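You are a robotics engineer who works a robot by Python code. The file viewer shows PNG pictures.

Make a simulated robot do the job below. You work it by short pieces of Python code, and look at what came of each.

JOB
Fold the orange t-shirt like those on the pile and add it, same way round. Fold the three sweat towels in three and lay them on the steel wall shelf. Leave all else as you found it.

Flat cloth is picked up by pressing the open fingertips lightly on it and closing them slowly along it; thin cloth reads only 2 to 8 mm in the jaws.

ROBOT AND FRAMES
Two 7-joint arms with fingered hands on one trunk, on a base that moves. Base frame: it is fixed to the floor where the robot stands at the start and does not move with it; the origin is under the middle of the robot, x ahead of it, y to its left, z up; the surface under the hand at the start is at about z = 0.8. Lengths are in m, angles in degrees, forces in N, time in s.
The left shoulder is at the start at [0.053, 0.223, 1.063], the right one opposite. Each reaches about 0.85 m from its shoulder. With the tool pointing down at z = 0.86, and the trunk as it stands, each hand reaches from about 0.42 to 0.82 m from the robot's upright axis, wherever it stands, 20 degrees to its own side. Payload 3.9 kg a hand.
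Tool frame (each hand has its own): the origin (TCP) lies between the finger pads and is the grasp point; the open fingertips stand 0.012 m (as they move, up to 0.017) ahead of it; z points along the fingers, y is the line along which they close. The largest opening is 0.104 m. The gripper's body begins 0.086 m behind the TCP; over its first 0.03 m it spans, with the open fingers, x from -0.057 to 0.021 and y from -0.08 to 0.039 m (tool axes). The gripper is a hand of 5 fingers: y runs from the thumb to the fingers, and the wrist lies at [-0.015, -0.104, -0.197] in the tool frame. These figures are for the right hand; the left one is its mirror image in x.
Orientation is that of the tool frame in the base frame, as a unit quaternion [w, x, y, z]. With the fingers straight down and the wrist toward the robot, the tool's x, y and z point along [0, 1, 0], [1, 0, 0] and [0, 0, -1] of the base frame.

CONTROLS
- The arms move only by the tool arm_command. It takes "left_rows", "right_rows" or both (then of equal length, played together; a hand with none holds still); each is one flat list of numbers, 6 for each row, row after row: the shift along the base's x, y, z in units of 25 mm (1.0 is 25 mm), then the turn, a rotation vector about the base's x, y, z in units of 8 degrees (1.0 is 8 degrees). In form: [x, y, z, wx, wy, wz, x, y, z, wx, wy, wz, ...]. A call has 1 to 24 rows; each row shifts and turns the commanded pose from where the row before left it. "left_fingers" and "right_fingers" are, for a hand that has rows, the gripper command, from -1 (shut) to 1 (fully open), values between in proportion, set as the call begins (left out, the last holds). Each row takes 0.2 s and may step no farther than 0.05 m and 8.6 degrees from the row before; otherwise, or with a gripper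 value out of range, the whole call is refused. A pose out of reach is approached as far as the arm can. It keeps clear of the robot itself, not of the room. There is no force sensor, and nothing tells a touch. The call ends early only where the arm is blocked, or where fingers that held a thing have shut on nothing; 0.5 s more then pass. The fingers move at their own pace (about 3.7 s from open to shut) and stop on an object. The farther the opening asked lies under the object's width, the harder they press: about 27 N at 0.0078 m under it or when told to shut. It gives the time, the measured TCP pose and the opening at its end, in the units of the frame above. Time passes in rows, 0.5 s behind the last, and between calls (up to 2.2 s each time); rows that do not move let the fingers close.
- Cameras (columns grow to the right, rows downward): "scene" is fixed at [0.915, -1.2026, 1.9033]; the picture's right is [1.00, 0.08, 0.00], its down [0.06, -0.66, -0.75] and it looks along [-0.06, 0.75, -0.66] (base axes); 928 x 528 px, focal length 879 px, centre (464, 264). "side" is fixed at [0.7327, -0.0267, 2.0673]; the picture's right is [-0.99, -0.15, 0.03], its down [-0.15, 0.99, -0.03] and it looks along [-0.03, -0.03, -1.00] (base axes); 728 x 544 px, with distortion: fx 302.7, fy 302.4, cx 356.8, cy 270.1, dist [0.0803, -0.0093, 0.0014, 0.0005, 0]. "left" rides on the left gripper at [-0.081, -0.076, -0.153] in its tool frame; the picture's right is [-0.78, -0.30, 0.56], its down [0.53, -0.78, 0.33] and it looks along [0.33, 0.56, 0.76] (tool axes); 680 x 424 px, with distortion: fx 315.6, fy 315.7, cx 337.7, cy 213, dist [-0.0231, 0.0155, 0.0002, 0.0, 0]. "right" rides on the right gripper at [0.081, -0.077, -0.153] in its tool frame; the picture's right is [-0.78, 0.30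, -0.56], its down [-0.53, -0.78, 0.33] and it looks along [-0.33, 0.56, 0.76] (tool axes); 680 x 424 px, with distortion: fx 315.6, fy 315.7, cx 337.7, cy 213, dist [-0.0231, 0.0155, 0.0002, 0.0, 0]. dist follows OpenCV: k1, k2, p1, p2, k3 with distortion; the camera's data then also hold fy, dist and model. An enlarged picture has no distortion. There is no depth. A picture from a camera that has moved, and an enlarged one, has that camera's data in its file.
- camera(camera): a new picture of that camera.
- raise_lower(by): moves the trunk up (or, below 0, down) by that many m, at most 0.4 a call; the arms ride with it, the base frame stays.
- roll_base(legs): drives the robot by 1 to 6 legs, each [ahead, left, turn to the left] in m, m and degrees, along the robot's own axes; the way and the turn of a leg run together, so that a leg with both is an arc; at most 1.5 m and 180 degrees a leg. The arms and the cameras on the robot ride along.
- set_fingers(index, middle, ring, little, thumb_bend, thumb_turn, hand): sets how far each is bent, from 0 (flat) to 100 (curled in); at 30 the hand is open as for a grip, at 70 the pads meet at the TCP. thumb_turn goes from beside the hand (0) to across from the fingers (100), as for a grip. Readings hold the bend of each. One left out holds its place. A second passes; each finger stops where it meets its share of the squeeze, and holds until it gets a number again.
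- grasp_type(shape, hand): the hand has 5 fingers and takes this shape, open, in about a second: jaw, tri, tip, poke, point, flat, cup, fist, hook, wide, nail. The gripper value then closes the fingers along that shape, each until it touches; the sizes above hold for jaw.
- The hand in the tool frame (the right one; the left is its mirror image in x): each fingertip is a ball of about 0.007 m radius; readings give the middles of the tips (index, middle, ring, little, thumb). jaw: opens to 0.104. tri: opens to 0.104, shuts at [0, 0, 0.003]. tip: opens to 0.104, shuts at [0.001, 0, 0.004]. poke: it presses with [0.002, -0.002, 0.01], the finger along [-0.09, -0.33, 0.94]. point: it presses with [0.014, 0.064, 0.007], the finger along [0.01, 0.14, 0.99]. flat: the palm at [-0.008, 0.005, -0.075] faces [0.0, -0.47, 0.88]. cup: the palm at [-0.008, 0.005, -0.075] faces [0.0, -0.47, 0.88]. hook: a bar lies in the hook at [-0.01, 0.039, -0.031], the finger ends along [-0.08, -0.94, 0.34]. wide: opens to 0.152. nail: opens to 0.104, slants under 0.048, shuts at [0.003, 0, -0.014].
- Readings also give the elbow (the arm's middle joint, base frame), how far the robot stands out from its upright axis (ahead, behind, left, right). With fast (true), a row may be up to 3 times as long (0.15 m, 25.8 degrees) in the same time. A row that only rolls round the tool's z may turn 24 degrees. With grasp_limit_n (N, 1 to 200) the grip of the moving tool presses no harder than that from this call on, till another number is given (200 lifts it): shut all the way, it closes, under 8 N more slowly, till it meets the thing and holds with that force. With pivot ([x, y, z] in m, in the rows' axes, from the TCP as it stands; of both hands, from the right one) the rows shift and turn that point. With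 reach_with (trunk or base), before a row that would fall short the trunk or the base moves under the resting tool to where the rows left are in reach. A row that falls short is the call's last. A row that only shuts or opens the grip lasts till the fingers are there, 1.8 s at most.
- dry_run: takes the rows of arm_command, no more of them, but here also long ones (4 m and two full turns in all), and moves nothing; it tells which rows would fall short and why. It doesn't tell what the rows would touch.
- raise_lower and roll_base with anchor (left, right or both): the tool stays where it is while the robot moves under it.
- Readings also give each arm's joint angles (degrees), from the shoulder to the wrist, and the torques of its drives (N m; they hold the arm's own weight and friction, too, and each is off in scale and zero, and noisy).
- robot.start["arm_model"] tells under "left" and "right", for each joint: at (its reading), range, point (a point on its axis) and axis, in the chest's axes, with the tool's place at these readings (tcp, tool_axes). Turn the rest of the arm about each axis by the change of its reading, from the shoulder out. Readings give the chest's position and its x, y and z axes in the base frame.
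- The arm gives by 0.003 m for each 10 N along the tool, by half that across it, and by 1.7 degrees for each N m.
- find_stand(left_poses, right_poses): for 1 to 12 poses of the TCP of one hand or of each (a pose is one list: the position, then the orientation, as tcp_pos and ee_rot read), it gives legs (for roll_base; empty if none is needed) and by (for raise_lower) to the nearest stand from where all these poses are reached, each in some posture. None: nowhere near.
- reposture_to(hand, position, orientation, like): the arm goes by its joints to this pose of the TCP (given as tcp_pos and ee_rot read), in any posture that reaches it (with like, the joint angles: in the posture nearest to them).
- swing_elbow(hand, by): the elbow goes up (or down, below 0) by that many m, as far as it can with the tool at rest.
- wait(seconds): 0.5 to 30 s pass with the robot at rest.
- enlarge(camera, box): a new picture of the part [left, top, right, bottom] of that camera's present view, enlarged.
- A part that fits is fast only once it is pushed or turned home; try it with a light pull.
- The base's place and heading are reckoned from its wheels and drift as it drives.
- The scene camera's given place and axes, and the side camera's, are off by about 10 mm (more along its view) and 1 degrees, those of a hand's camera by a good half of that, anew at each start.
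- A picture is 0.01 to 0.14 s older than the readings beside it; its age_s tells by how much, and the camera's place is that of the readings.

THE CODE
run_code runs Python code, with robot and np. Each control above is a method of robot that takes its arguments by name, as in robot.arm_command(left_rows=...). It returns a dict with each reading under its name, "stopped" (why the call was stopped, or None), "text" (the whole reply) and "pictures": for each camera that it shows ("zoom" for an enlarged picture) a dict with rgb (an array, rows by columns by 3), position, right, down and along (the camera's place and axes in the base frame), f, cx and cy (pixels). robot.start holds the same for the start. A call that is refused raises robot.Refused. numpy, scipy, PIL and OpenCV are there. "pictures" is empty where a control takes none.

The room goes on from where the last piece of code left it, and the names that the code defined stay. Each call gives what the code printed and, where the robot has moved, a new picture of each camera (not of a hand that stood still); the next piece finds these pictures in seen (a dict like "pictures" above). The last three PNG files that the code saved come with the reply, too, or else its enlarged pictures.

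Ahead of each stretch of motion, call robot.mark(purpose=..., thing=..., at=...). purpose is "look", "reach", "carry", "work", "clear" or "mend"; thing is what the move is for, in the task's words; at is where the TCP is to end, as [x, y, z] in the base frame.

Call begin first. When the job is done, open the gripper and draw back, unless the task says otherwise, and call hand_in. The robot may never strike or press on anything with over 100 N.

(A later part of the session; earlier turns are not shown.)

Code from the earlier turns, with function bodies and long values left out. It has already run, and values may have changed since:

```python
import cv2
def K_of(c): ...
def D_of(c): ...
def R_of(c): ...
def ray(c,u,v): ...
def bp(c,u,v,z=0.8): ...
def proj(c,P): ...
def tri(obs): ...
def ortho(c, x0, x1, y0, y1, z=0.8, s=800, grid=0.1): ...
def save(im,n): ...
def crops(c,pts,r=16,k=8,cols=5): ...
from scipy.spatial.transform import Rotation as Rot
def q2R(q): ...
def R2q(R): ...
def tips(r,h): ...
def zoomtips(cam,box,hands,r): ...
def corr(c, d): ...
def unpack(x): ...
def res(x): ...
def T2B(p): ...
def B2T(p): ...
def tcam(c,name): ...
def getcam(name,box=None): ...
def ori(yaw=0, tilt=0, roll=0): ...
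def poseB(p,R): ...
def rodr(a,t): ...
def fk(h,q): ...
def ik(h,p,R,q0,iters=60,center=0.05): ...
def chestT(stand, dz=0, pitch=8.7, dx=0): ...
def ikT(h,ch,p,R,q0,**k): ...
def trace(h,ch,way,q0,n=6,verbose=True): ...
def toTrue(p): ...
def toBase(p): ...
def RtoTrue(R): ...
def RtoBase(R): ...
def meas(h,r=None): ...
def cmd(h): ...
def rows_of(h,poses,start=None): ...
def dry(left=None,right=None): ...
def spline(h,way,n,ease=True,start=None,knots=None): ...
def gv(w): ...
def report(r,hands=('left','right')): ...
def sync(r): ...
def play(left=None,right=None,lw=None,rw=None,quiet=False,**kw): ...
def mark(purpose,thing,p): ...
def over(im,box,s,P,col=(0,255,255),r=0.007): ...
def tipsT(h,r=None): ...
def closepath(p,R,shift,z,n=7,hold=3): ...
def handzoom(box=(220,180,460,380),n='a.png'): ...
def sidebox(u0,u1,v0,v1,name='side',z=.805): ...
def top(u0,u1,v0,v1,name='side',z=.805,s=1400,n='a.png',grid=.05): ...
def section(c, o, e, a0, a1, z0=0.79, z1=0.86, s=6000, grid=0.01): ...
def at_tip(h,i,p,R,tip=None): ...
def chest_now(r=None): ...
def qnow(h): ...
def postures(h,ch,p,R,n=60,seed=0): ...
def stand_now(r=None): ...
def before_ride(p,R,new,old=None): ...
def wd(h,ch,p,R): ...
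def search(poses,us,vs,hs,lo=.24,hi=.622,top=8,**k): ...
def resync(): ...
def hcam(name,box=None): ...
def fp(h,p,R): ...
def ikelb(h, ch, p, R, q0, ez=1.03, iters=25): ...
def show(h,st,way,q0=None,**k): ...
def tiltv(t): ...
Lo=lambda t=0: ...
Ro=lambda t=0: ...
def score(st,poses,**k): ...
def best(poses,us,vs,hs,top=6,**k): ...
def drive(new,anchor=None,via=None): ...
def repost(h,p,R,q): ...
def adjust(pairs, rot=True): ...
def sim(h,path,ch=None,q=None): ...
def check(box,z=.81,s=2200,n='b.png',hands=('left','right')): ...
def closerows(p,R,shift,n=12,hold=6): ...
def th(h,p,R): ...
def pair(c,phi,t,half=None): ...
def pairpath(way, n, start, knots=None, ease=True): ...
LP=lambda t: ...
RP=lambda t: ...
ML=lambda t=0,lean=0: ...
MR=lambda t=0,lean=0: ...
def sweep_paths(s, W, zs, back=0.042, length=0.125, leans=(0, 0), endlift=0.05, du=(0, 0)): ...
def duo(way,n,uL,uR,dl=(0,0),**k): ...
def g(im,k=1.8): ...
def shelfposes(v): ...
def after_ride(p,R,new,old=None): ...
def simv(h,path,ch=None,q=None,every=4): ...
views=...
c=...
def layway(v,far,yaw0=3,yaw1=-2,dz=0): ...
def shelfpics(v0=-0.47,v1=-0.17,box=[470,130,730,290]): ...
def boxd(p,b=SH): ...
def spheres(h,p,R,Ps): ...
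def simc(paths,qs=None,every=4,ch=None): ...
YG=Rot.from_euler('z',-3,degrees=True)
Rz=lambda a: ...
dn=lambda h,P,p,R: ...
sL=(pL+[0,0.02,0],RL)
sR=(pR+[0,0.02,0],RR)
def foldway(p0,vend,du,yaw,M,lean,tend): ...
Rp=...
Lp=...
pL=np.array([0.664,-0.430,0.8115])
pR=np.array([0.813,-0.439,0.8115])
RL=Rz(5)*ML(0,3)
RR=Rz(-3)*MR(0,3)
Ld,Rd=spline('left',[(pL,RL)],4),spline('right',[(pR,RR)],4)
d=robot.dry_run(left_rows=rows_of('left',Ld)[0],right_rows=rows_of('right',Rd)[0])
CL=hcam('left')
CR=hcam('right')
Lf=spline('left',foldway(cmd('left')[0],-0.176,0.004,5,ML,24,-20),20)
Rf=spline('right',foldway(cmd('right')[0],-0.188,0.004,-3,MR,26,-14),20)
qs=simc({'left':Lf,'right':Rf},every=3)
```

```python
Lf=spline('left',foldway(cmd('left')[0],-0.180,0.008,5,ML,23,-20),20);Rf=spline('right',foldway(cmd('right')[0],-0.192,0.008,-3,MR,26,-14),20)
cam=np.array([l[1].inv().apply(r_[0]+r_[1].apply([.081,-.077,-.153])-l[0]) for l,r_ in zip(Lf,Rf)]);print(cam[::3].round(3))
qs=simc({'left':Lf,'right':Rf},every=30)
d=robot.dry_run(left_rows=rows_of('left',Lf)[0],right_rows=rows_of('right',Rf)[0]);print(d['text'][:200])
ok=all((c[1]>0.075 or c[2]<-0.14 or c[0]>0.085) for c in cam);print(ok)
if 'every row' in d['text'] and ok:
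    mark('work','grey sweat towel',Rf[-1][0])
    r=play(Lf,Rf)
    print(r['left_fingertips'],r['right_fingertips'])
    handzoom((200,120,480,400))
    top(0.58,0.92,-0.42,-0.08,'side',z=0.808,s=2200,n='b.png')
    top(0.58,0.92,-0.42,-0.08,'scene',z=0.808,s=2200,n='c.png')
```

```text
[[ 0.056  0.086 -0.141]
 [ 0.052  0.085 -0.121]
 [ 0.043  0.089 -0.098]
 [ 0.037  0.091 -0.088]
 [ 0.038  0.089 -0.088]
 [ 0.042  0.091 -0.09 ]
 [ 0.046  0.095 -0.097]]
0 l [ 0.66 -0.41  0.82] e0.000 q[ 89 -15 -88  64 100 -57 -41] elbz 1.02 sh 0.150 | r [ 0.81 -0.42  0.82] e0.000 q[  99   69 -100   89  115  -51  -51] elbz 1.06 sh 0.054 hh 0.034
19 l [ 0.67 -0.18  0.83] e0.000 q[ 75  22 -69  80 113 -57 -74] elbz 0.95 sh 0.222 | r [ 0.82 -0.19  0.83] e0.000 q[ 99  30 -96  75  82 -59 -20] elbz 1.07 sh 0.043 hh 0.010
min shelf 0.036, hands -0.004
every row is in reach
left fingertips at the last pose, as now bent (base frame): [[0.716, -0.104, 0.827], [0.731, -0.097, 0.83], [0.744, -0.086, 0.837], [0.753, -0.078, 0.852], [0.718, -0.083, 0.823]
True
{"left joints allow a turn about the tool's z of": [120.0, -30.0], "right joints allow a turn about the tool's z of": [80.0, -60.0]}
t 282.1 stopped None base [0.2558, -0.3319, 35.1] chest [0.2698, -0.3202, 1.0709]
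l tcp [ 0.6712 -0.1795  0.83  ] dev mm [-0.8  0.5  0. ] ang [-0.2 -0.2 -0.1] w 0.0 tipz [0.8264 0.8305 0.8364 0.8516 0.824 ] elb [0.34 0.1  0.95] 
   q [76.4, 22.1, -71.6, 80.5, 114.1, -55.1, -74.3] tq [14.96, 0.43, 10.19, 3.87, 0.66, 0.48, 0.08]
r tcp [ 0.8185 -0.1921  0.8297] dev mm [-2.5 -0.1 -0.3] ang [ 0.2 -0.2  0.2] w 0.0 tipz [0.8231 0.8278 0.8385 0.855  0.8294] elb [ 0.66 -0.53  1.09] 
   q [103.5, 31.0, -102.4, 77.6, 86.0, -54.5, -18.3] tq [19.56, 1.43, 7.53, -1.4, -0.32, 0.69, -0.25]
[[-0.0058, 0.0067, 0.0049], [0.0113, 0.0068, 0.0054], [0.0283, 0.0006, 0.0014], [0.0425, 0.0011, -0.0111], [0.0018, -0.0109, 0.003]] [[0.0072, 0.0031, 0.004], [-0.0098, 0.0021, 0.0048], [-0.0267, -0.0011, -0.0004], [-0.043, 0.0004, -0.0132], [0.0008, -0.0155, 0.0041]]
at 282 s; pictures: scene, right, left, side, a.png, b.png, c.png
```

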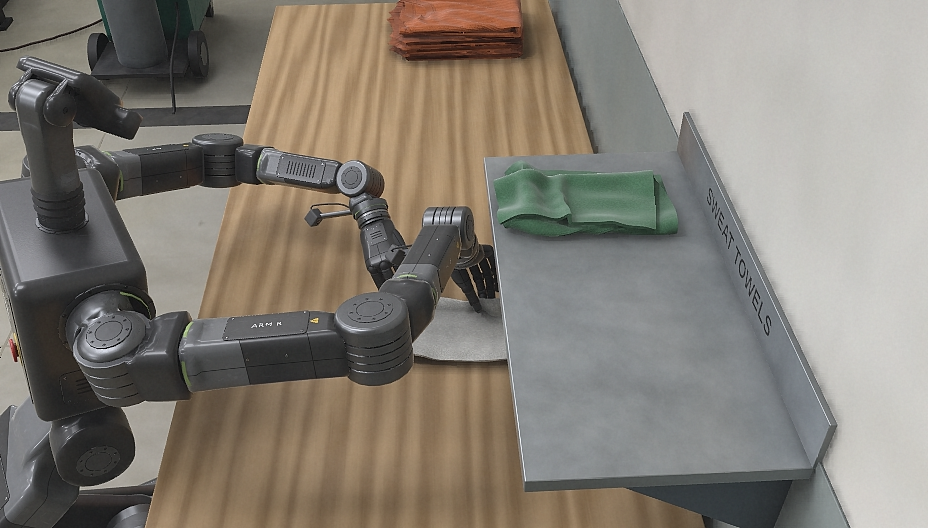

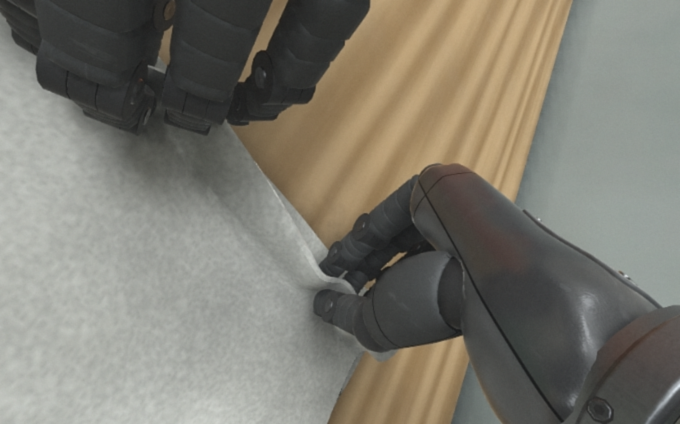

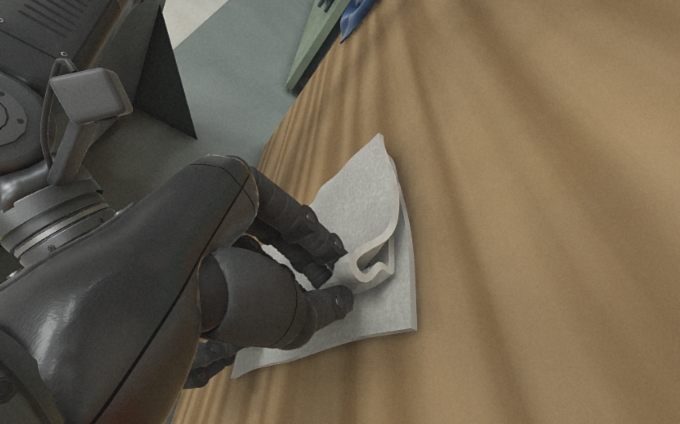

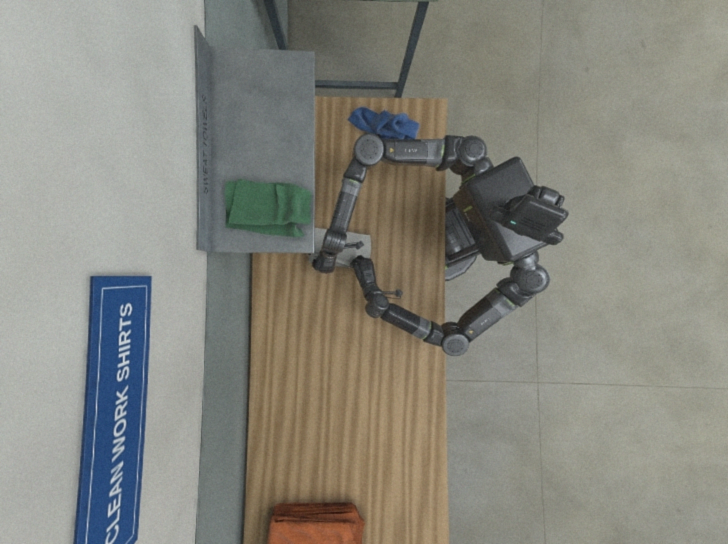

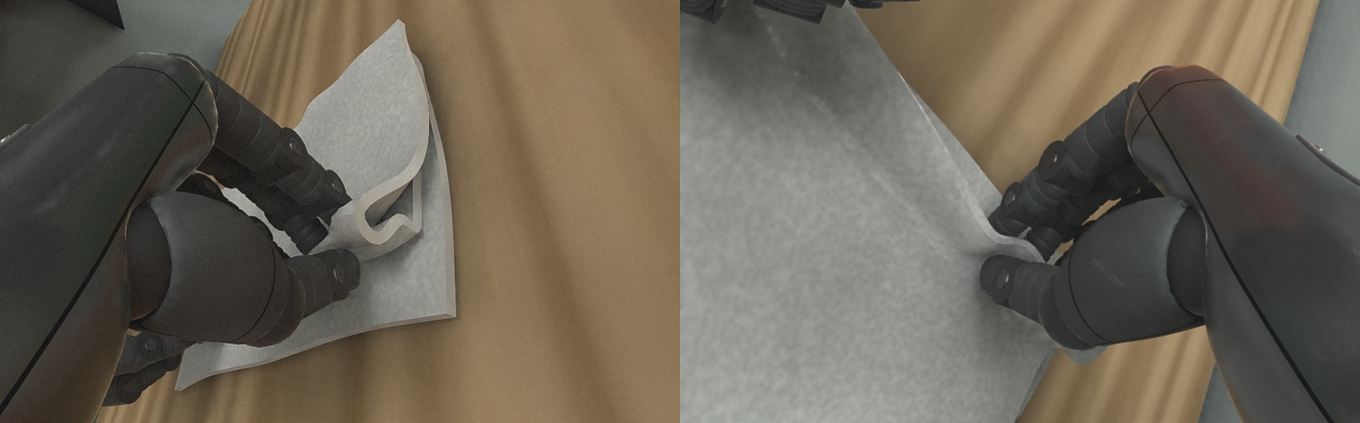

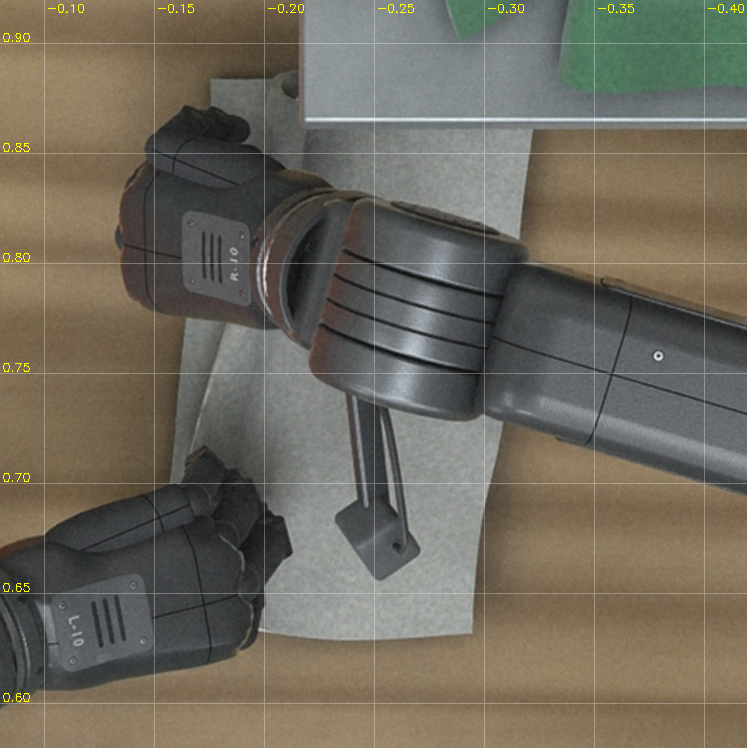

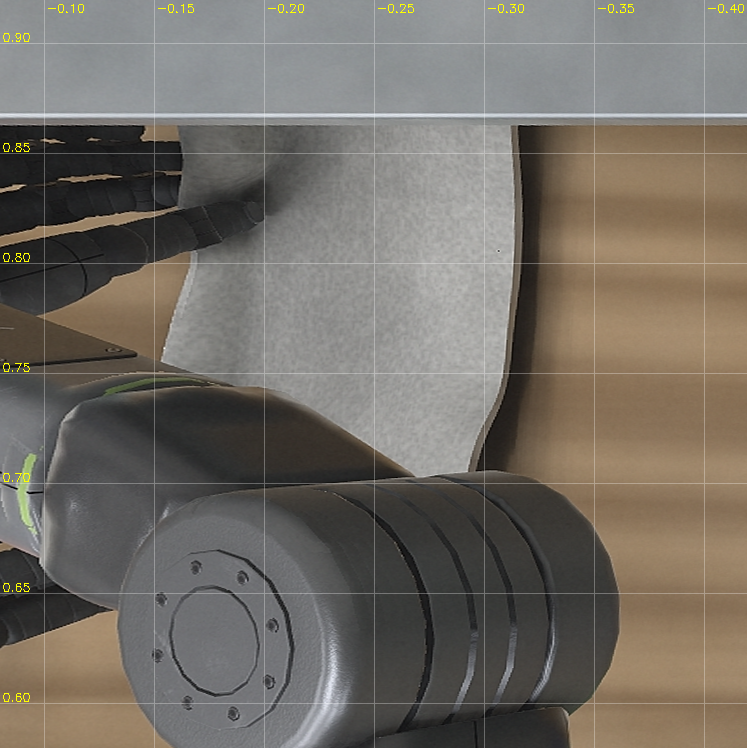

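```python
pl,Rl=cmd('left');pr,Rr=cmd('right')
Lr=spline('left',[(pl+[0,0.017,0.001],Rl)],4,ease=False);Rr_=spline('right',[(pr+[0,0.017,0.001],Rr)],4,ease=False)
Lr+=spline('left',[(pl+[-0.004,0.04,0.018],Rl),(pl+[-0.03,0.10,0.06],Rz(12)*ML(-12,12)),([0.55,0.03,0.93],ori(-68))],20,start=Lr[-1],knots=[0,.15,.35,1])
Rg=ori(-6,0);pg=np.array([0.683,-0.226,0.8155])
Rr_+=spline('right',[(pr+[-0.005,0.038,0.018],Rr),(pr+[-0.04,0.04,0.055],Rz(-12)*MR(-8,20)),([0.72,-0.20,0.885],ori(35,10)),(pg+[0,0,0.04],Rg)],20,start=Rr_[-1],knots=[0,.15,.33,.65,1])
qs=simc({'left':Lr,'right':Rr_},every=3)
d=robot.dry_run(left_rows=rows_of('left',Lr)[0],right_rows=rows_of('right',Rr_)[0]);print(d['text'][:200])
```

```text
0 l [ 0.67 -0.18  0.83] e0.000 q[ 76  22 -71  80 114 -56 -75] elbz 0.95 sh 0.223 | r [ 0.82 -0.19  0.83] e0.000 q[ 103   30 -102   76   86  -55  -19] elbz 1.08 sh 0.043 hh 0.010
3 l [ 0.67 -0.16  0.83] e0.000 q[ 76  23 -69  79 114 -58 -76] elbz 0.95 sh 0.226 | r [ 0.82 -0.17  0.83] e0.000 q[ 102   27 -100   73   86  -56  -19] elbz 1.08 sh 0.042 hh 0.010
6 l [ 0.67 -0.15  0.84] e0.000 q[ 76  24 -68  79 115 -60 -76] elbz 0.96 sh 0.221 | r [ 0.82 -0.16  0.84] e0.000 q[102  25 -99  71  86 -58 -19] elbz 1.08 sh 0.036 hh 0.008
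9 l [ 0.66 -0.11  0.87] e0.000 q[ 80  29 -67  82 114 -64 -71] elbz 0.98 sh 0.213 | r [ 0.8  -0.15  0.87] e0.000 q[105  26 -98  78  82 -59  -9] elbz 1.10 sh 0.042 hh 0.021
12 l [ 0.63 -0.06  0.9 ] e0.000 q[ 85  35 -68  86 112 -69 -61] elbz 1.01 sh 0.225 | r [ 0.76 -0.16  0.88] e0.000 q[106  34 -98  96  66 -58  26] elbz 1.10 sh 0.096 hh 0.046
15 l [ 0.6  -0.02  0.92] e0.000 q[ 89  40 -68  87 112 -75 -57] elbz 1.03 sh 0.250 | r [ 0.72 -0.2   0.88] e0.000 q[101  43 -94 115  46 -69  72] elbz 1.07 sh 0.118 hh 0.089
18 l [0.58 0.01 0.93] e0.000 q[ 91  43 -68  88 113 -79 -54] elbz 1.04 sh 0.276 | r [ 0.7  -0.21  0.88] e0.000 q[100  38 -92 118  47 -88  94] elbz 1.07 sh 0.115 hh 0.087
21 l [0.56 0.03 0.93] e0.000 q[ 91  46 -68  89 114 -82 -52] elbz 1.04 sh 0.296 | r [ 0.69 -0.22  0.86] e0.000 q[ 99  33 -92 115  52 -99 107] elbz 1.07 sh 0.114 hh 0.081
23 l [0.55 0.03 0.93] e0.000 q[ 91  47 -68  89 114 -84 -52] elbz 1.04 sh 0.304 | r [ 0.68 -0.23  0.86] e0.000 q[  99   30  -93  113   55 -103  112] elbz 1.06 sh 0.114 hh 0.078
min shelf 0.033, hands 0.008
every row is in reach
left fingertips at the last pose, as now bent (base frame): [[0.566, 0.089, 0.925], [0.581, 0.097, 0.924], [0.593, 0.111, 0.929], [0.606, 0.118, 0.942], [0.564, 0.108, 0.927]]
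ri
at 282 s; pictures: scene, side
```

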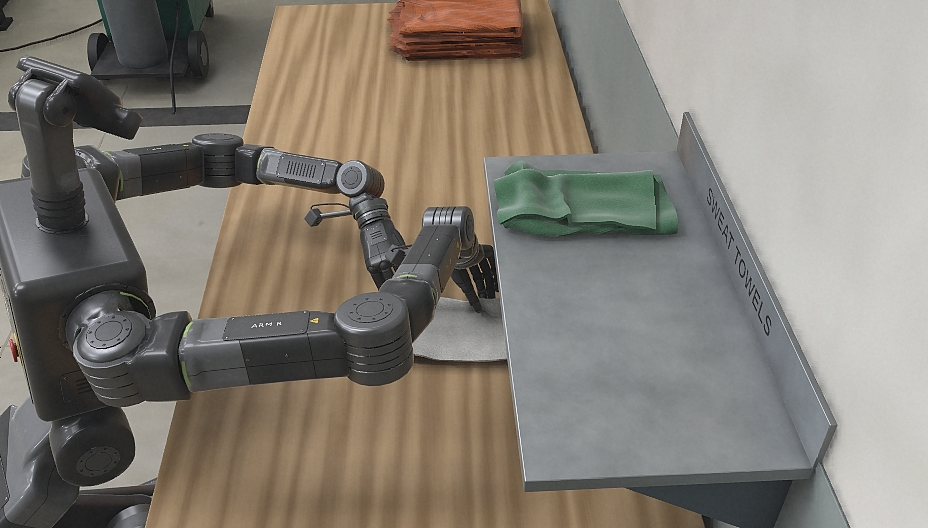

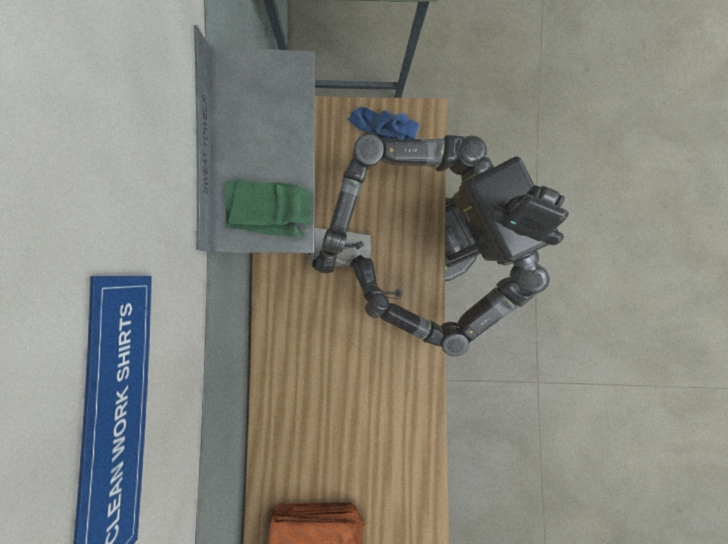

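```python
mark('clear','grey sweat towel',Rr_[-1][0])
r=play(Lr,Rr_,lw=0.05,rw=0.056)
check((0.58,0.92,-0.38,-0.1),z=0.81,s=2200,n='c.png',hands=('right',))
top(0.58,0.92,-0.42,-0.08,'side',z=0.808,s=2200,n='b.png')
c=hcam('left',(140,40,400,220));save(cv2.resize(c['rgb'],None,fx=1.5,fy=1.5,interpolation=cv2.INTER_CUBIC),'a.png')
```

```text
Traceback (most recent call last):
  File "code106", line 2, in <module>
    r=play(Lr,Rr_,lw=0.05,rw=0.056)
  File "code10", line 35, in play
    r=robot.arm_command(**a);CMD.update(new);ST['r']=r;LOG.append(r['text'])
Refused: row 13 steps farther than a row can; nothing moved
at 282 s; pictures: scene, side
```

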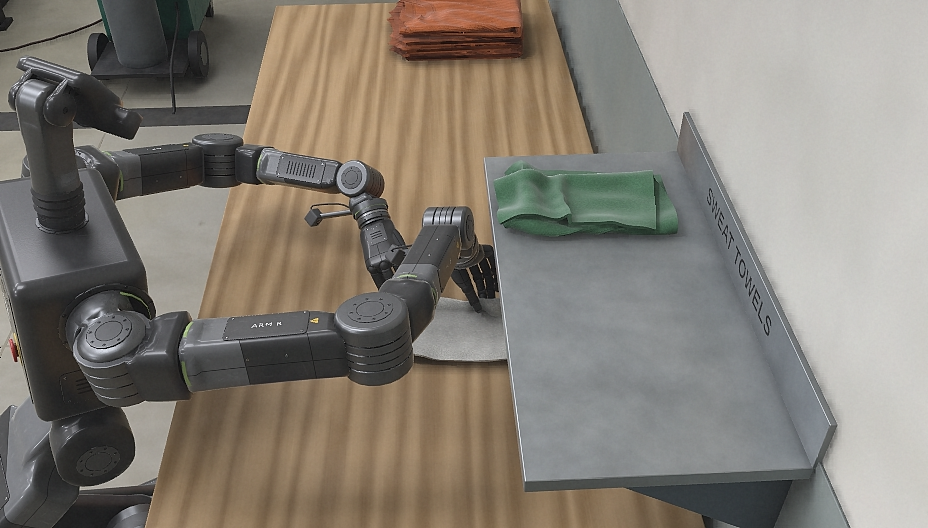

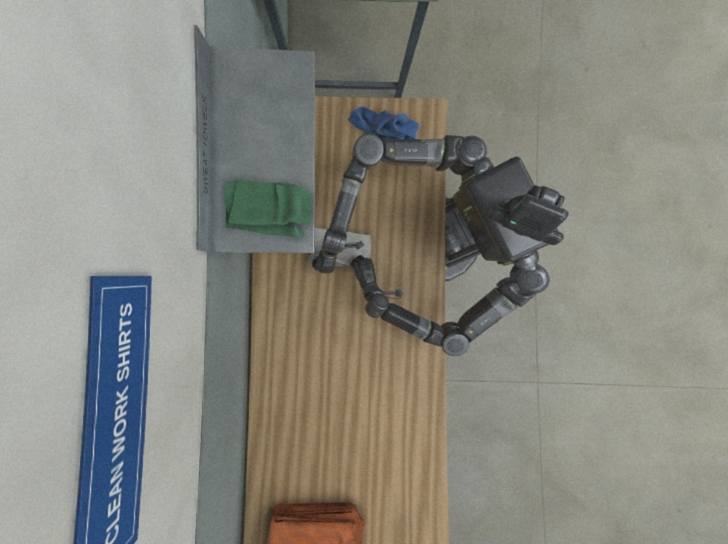

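```python
def steps(h,P):
    Q=[cmd(h)]+list(P)
    return max(np.linalg.norm(np.array(b[0])-a[0]) for a,b in zip(Q,Q[1:])),max(np.degrees((b[1]*a[1].inv()).magnitude()) for a,b in zip(Q,Q[1:]))
Rr_=Rr_[:4]
Rr_+=spline('right',[(pr+[-0.005,0.038,0.018],Rr),(pr+[-0.04,0.04,0.055],Rz(-14)*MR(-8,20)),([0.72,-0.20,0.885],ori(36,10)),(pg+[0,0,0.04],Rg)],20,start=Rr_[-1],knots=[0,.13,.3,.62,1],ease=False)
print(steps('right',Rr_),steps('left',Lr))
qs=simc({'left':Lr,'right':Rr_},every=30)
mark('clear','grey sweat towel',Rr_[-1][0])
r=play(Lr,Rr_,lw=0.05,rw=0.056)
check((0.58,0.92,-0.38,-0.1),z=0.81,s=2200,n='c.png',hands=('right',))
top(0.58,0.92,-0.42,-0.08,'side',z=0.808,s=2200,n='b.png')
c=hcam('left',(140,40,400,220));save(cv2.resize(c['rgb'],None,fx=1.5,fy=1.5,interpolation=cv2.INTER_CUBIC),'a.png')
```

```text
(np.float64(0.018210196202549357), np.float64(8.750887733403305)) (np.float64(0.02583635350553065), np.float64(4.1712340800409216))
0 l [ 0.67 -0.18  0.83] e0.000 q[ 76  22 -71  80 114 -56 -75] elbz 0.95 sh 0.223 | r [ 0.82 -0.19  0.83] e0.000 q[ 103   30 -102   76   86  -55  -19] elbz 1.08 sh 0.043 hh 0.010
23 l [0.55 0.03 0.93] e0.000 q[ 91  47 -68  89 114 -84 -52] elbz 1.04 sh 0.304 | r [ 0.68 -0.23  0.86] e0.000 q[  99   30  -92  113   55 -103  112] elbz 1.06 sh 0.114 hh 0.078
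min shelf 0.032, hands 0.009
Traceback (most recent call last):
  File "code107", line 9, in <module>
    r=play(Lr,Rr_,lw=0.05,rw=0.056)
  File "code10", line 35, in play
    r=robot.arm_command(**a);CMD.update(new);ST['r']=r;LOG.append(r['text'])
Refused: row 14 steps farther than a row can; nothing moved
at 282 s; pictures: scene, side
```

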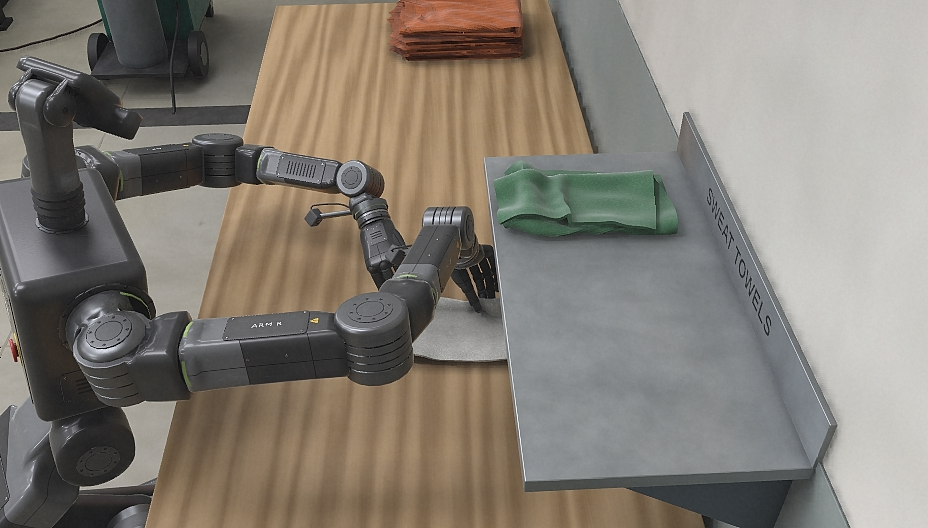

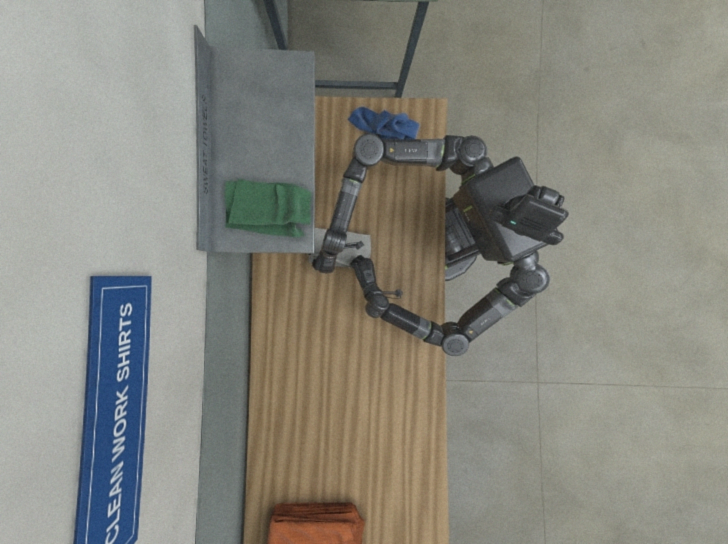

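```python
Rr_=Rr_[:4]
Rr_+=spline('right',[(pr+[-0.005,0.038,0.018],Rr),(pr+[-0.04,0.04,0.055],Rz(-14)*MR(-8,20)),([0.72,-0.20,0.885],ori(36,10)),(pg+[0,0,0.04],Rg)],20,start=Rr_[-1],knots=[0,.13,.3,.655,1],ease=False)
s=steps('right',Rr_);print(s)
if s[1]<8.5:
    mark('clear','grey sweat towel',Rr_[-1][0])
    r=play(Lr,Rr_,lw=0.05,rw=0.056)
    check((0.58,0.92,-0.38,-0.1),z=0.81,s=2200,n='c.png',hands=('right',))
    top(0.58,0.92,-0.42,-0.08,'side',z=0.808,s=2200,n='b.png')
    c=hcam('left',(140,40,400,220));save(cv2.resize(c['rgb'],None,fx=1.5,fy=1.5,interpolation=cv2.INTER_CUBIC),'a.png')
```

```text
(np.float64(0.018261007181218755), np.float64(7.741713007628311))
{"left joints allow a turn about the tool's z of": [120.0, -230.0], "right joints allow a turn about the tool's z of": [70.0, -260.0]}
t 288.1 stopped None base [0.2558, -0.3319, 35.1] chest [0.2689, -0.3196, 1.0703]
l tcp [0.5498 0.0303 0.9302] dev mm [-0.2  0.3  0.2] ang [-0.1 -0.4 -0.2] w 0.0478 tipz [0.9265 0.9258 0.9287 0.9422 0.9273] elb [0.23 0.18 1.06] 
   q [95.4, 47.4, -73.9, 89.4, 117.1, -80.8, -53.0] tq [13.43, 0.22, 10.29, 1.28, 0.53, 0.48, 0.08]
r tcp [ 0.6808 -0.2269  0.8551] dev mm [-2.2 -0.9 -0.4] ang [ 0.1 -0.2 -0. ] w 0.0564 tipz [0.8517 0.8509 0.8551 0.8673 0.8522] elb [ 0.66 -0.52  1.08] 
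   q [102.8, 30.4, -97.1, 113.7, 57.8, -100.4, 115.0] tq [15.62, 1.35, 8.12, -1.11, -0.8, -0.29, -0.28]
at 288 s; pictures: scene, right, left, side, c.png, b.png, a.png
```

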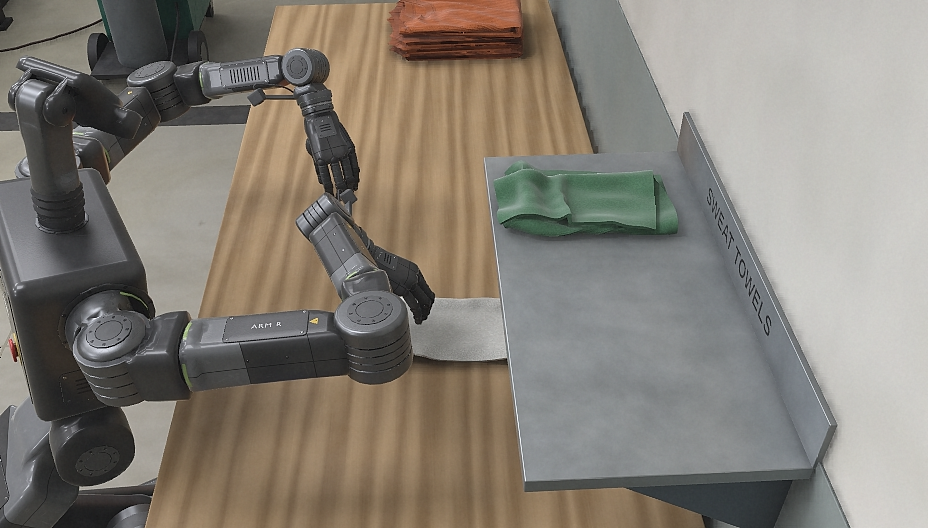

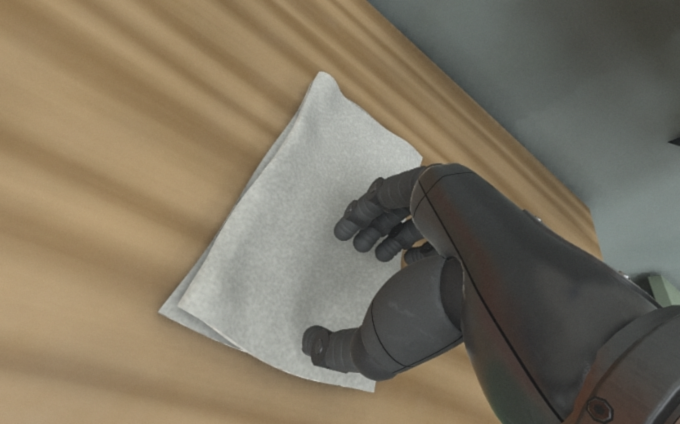

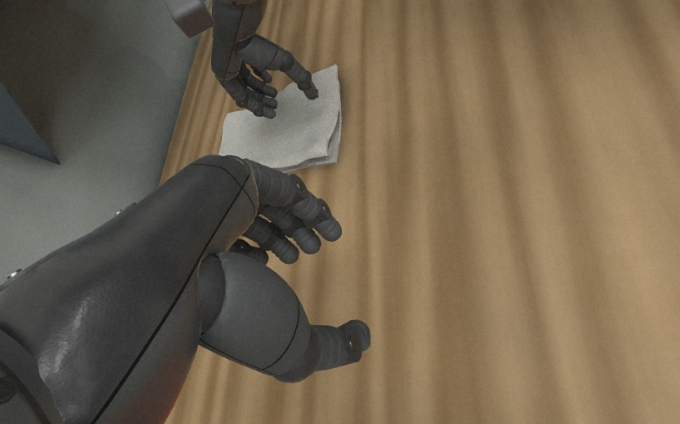

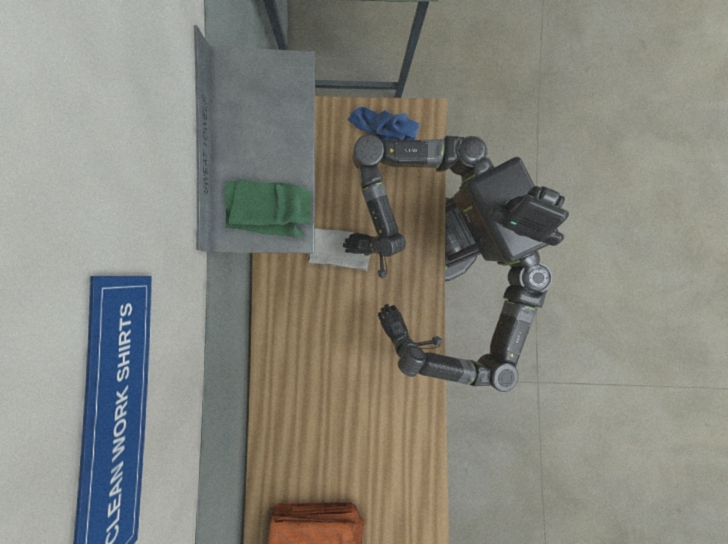

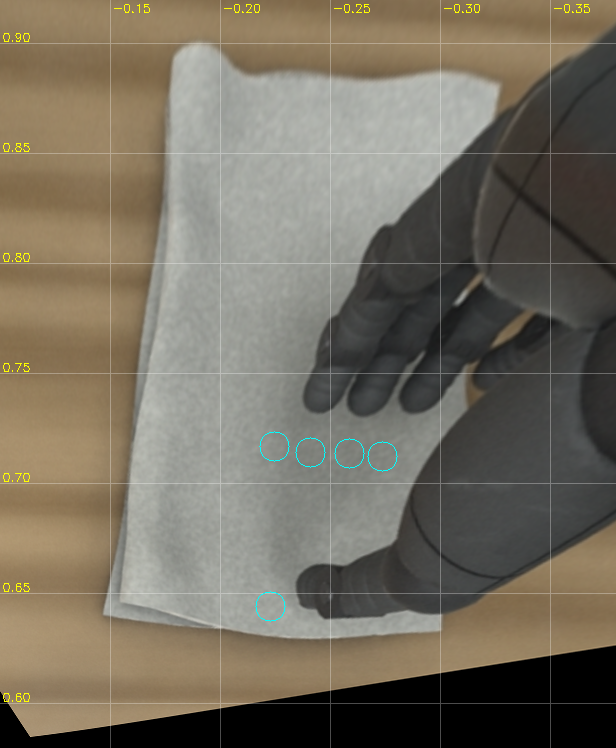

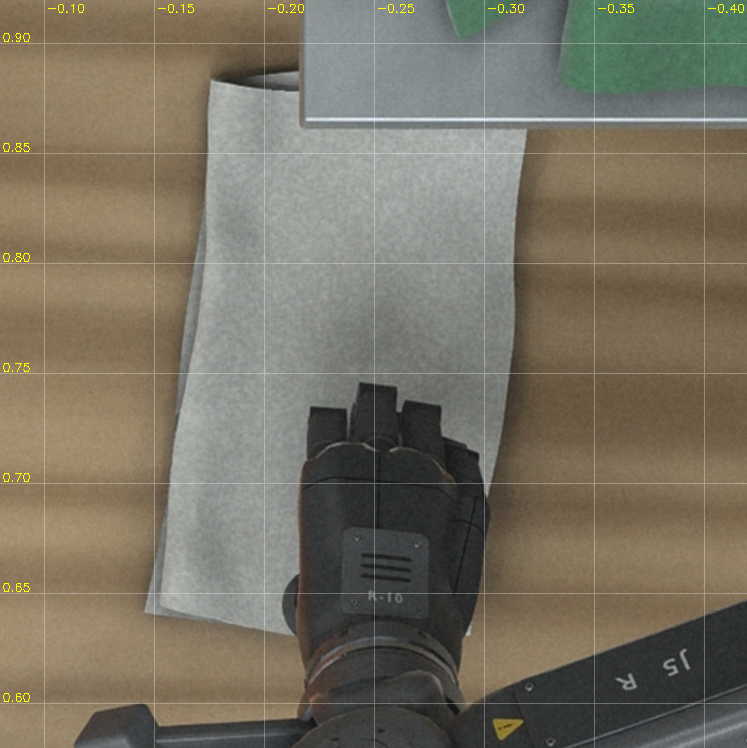

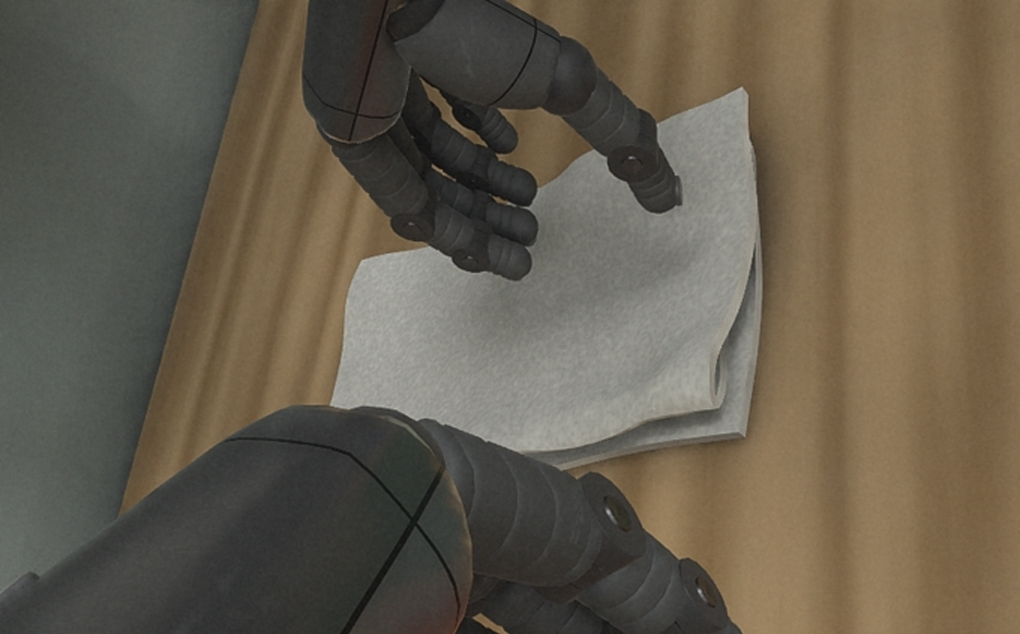

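```python
Rg=ori(-6,0);pg=np.array([0.690,-0.229,0.8148])
mark('reach','grey sweat towel',pg)
r=play(right=spline('right',[(pg+[0,0,0.012],Rg),(pg,Rg)],5),rw=0.068)
print(tipsT('right').round(3))
dz=meas('right')[0][2]-pg[2];print(dz)
if dz>0.0015:
    pg[2]+=max(0,dz-0.004);sh=Rg.apply([0,0.022,0])
    mark('work','grey sweat towel',pg+sh)
    r=play(right=closerows(pg,Rg,sh,n=15,hold=6),rw=0.0,grasp_limit_n=7.5)
    print(r['right_fingertips'],r['right_bend'])
a=hcam('right',(150,150,460,400))['rgb'];b=hcam('left',(190,40,370,190))['rgb']
save(np.clip(np.hstack([a,b])*1.3,0,255).astype(np.uint8),'a.png')
```

```text
{"right joints allow a turn about the tool's z of": [70.0, -260.0]}
t 289.3 stopped None base [0.2558, -0.3319, 35.1] chest [0.2677, -0.3201, 1.0704]
r tcp [ 0.6876 -0.2298  0.8191] dev mm [-2.4 -0.8  4.3] ang [ 0.3 -0.5 -0. ] w 0.0689 tipz [0.8155 0.8158 0.8193 0.8298 0.8155] elb [ 0.66 -0.52  1.07] 
   q [99.6, 30.7, -100.4, 112.5, 53.2, -96.9, 116.1] tq [12.34, 0.09, 5.04, -0.65, 0.21, 0.23, -0.43]
[[ 0.729 -0.228  0.815]
 [ 0.728 -0.244  0.816]
 [ 0.726 -0.262  0.819]
 [ 0.723 -0.277  0.83 ]
 [ 0.646 -0.226  0.816]]
0.0042999999999999705
{"right joints allow a turn about the tool's z of": [80.0, -250.0]}
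t 293.8 stopped None base [0.2558, -0.3319, 35.1] chest [0.268, -0.3199, 1.0702]
r tcp [ 0.7104 -0.2306  0.8197] dev mm [-1.4  0.7  4.6] ang [ 0.3 -0.2 -0. ] w 0.0078 tipz [0.8156 0.8161 0.8193 0.8323 0.8168] elb [ 0.66 -0.53  1.07] 
   q [99.6, 31.9, -100.1, 109.1, 53.0, -94.3, 112.1] tq [12.08, 0.4, 4.25, -1.09, 0.11, 0.05, -0.32]
[[0.0056, 0.0013, 0.0041], [-0.0112, 0.001, 0.0035], [-0.0282, -0.0006, 0.0002], [-0.0433, 0.0436, -0.0127], [0.0002, -0.0267, 0.0028]] [71.0, 71.0, 72.0, 44.0, 57.0, 100.0]
at 294 s; pictures: scene, right, side, a.png
```

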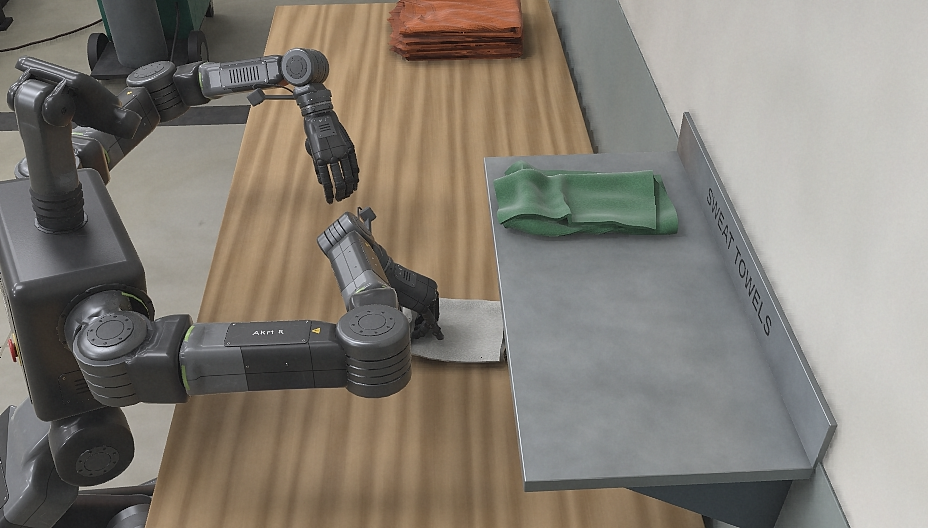

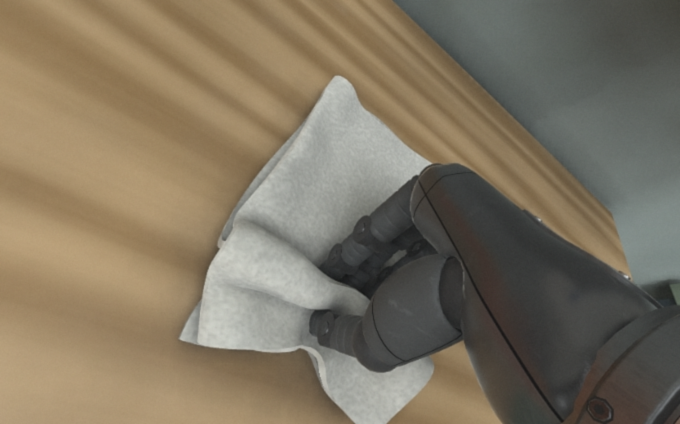

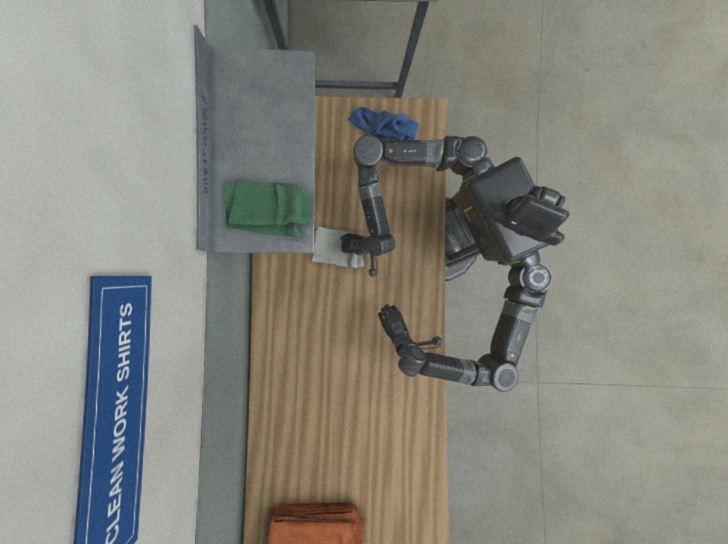

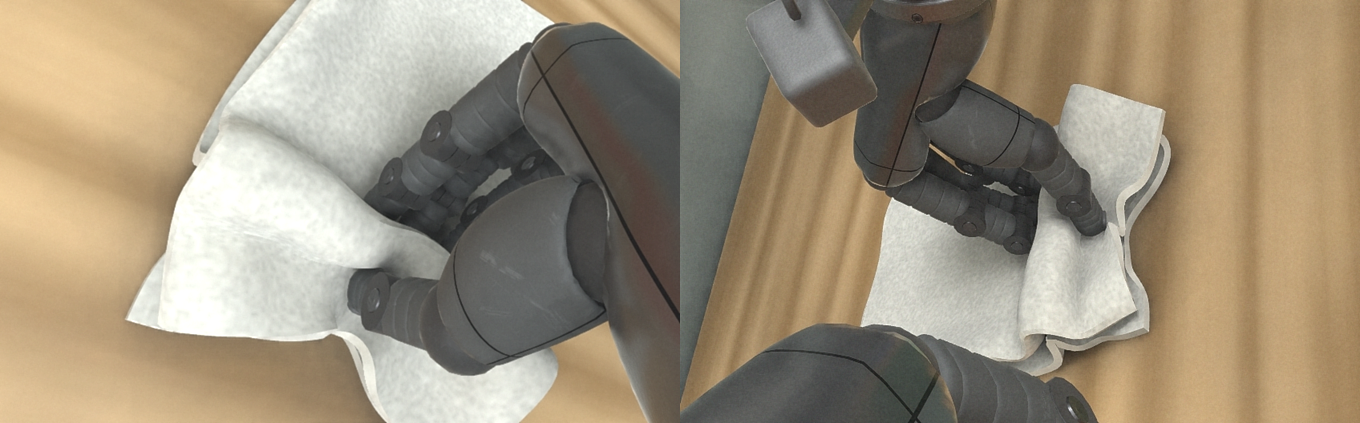

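```python
def flow(h,way,n,a0=3,a1=3,start=None):
    D=[start or cmd(h)]+spline(h,way,400,ease=False,start=start)
    ds=[max(np.linalg.norm(np.array(b[0])-a[0])/0.05,np.degrees((b[1]*a[1].inv()).magnitude())/8.6) for a,b in zip(D,D[1:])]
    s=np.r_[0,np.cumsum(ds)];w=np.array([min(1,(i+1)/(a0+1),(n-i)/(a1+1)) for i in range(n)]);t=np.cumsum(w)/w.sum()*s[-1]
    return [D[min(400,int(np.searchsorted(s,x-1e-9)))] for x in t]
way=flow('right',[([0.735,-0.235,0.90],ori(-6,8)),([0.74,-0.27,1.02],ori(-5,24)),([0.72,-0.37,1.21],ori(-2,48)),([0.765,-0.455,1.365],ori(0,62)),([0.92,-0.485,1.39],ori(1,66)),([1.075,-0.495,1.372],ori(2,68))],24,a0=2,a1=3)
s=steps('right',way);print(s)
qs=simc({'right':way,'left':[cmd('left')]},every=4)
d=robot.dry_run(right_rows=rows_of('right',way)[0]);print(d['text'][:200])
if 'every row' in d['text'] and s[0]<0.0498 and s[1]<8.5:
    mark('carry','grey sweat towel',way[-1][0])
    r=play(right=way)
    print(r['right_fingertips'])
    CS,CO=views(meas('right')[0],ws=(150,40,220))
```

```text
(np.float64(0.046073883084916376), np.float64(5.762584071862036))
0 r [ 0.72 -0.23  0.83] e0.000 q[ 101   32 -100  108   53  -95  111] elbz 1.07 sh 0.114 | l [0.55 0.03 0.93] e0.000 q[ 95  47 -74  89 117 -81 -53] elbz 1.06 sh 0.304 hh 0.091
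4 r [ 0.74 -0.26  0.98] e0.000 q[ 117   34  -98  116   52 -106  107] elbz 1.15 sh 0.062 | l [0.55 0.03 0.93] e0.000 q[ 95  47 -73  89 117 -81 -53] elbz 1.06 sh 0.304 hh 0.140
8 r [ 0.73 -0.33  1.14] e0.000 q[ 137   44  -97  128   48 -112   96] elbz 1.22 sh 0.079 | l [0.55 0.03 0.93] e0.000 q[ 95  47 -73  89 117 -82 -53] elbz 1.06 sh 0.304 hh 0.259
12 r [ 0.73 -0.41  1.29] e0.000 q[ 151   57  -92  125   43 -102   73] elbz 1.22 sh 0.161 | l [0.55 0.03 0.93] e0.000 q[ 94  47 -73  89 116 -82 -53] elbz 1.05 sh 0.304 hh 0.397
16 r [ 0.84 -0.47  1.38] e0.000 q[147  63 -89 103  33 -75  56] elbz 1.19 sh 0.212 | l [0.55 0.03 0.93] e0.000 q[ 94  47 -72  89 116 -82 -53] elbz 1.05 sh 0.304 hh 0.497
20 r [ 1.01 -0.49  1.38] e0.000 q[134  53 -89  67  27 -43  54] elbz 1.19 sh 0.144 | l [0.55 0.03 0.93] e0.000 q[ 94  47 -72  89 116 -82 -53] elbz 1.05 sh 0.304 hh 0.557
23 r [ 1.08 -0.49  1.37] e0.000 q[129  45 -89  47  28 -29  51] elbz 1.19 sh 0.114 | l [0.55 0.03 0.93] e0.000 q[ 94  47 -71  89 116 -82 -53] elbz 1.05 sh 0.304 hh 0.561
min shelf 0.045, hands 0.091
every row is in reach
right fingertips at the last pose, as now bent (base frame): [[1.163, -0.343, 1.372], [1.166, -0.36, 1.372], [1.164, -0.377, 1.371], [1.171, -0.391, 1.417], [1.153, -0.351, 1.347
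{"right joints allow a turn about the tool's z of": [60.0, -10.0]}
t 299.3 stopped None base [0.2558, -0.3319, 35.1] chest [0.2697, -0.3206, 1.07]
r tcp [ 1.0743 -0.4966  1.3714] dev mm [-0.7 -1.6 -0.6] ang [-0.1  0.1 -0.4] w 0.0078 tipz [1.3708 1.3712 1.3708 1.4167 1.3494] elb [ 0.61 -0.63  1.19] 
   q [130.3, 45.9, -90.2, 47.5, 28.4, -29.9, 51.6] tq [16.39, -5.79, 6.47, -0.48, -0.47, 0.89, -0.32]
[[0.0058, 0.0012, 0.0044], [-0.0107, 0.0017, 0.0048], [-0.0282, -0.0006, 0.0002], [-0.0433, 0.0436, -0.0127], [-0.0002, -0.0227, 0.0025]]
at 300 s; pictures: scene, right, side, b.png, c.png
```

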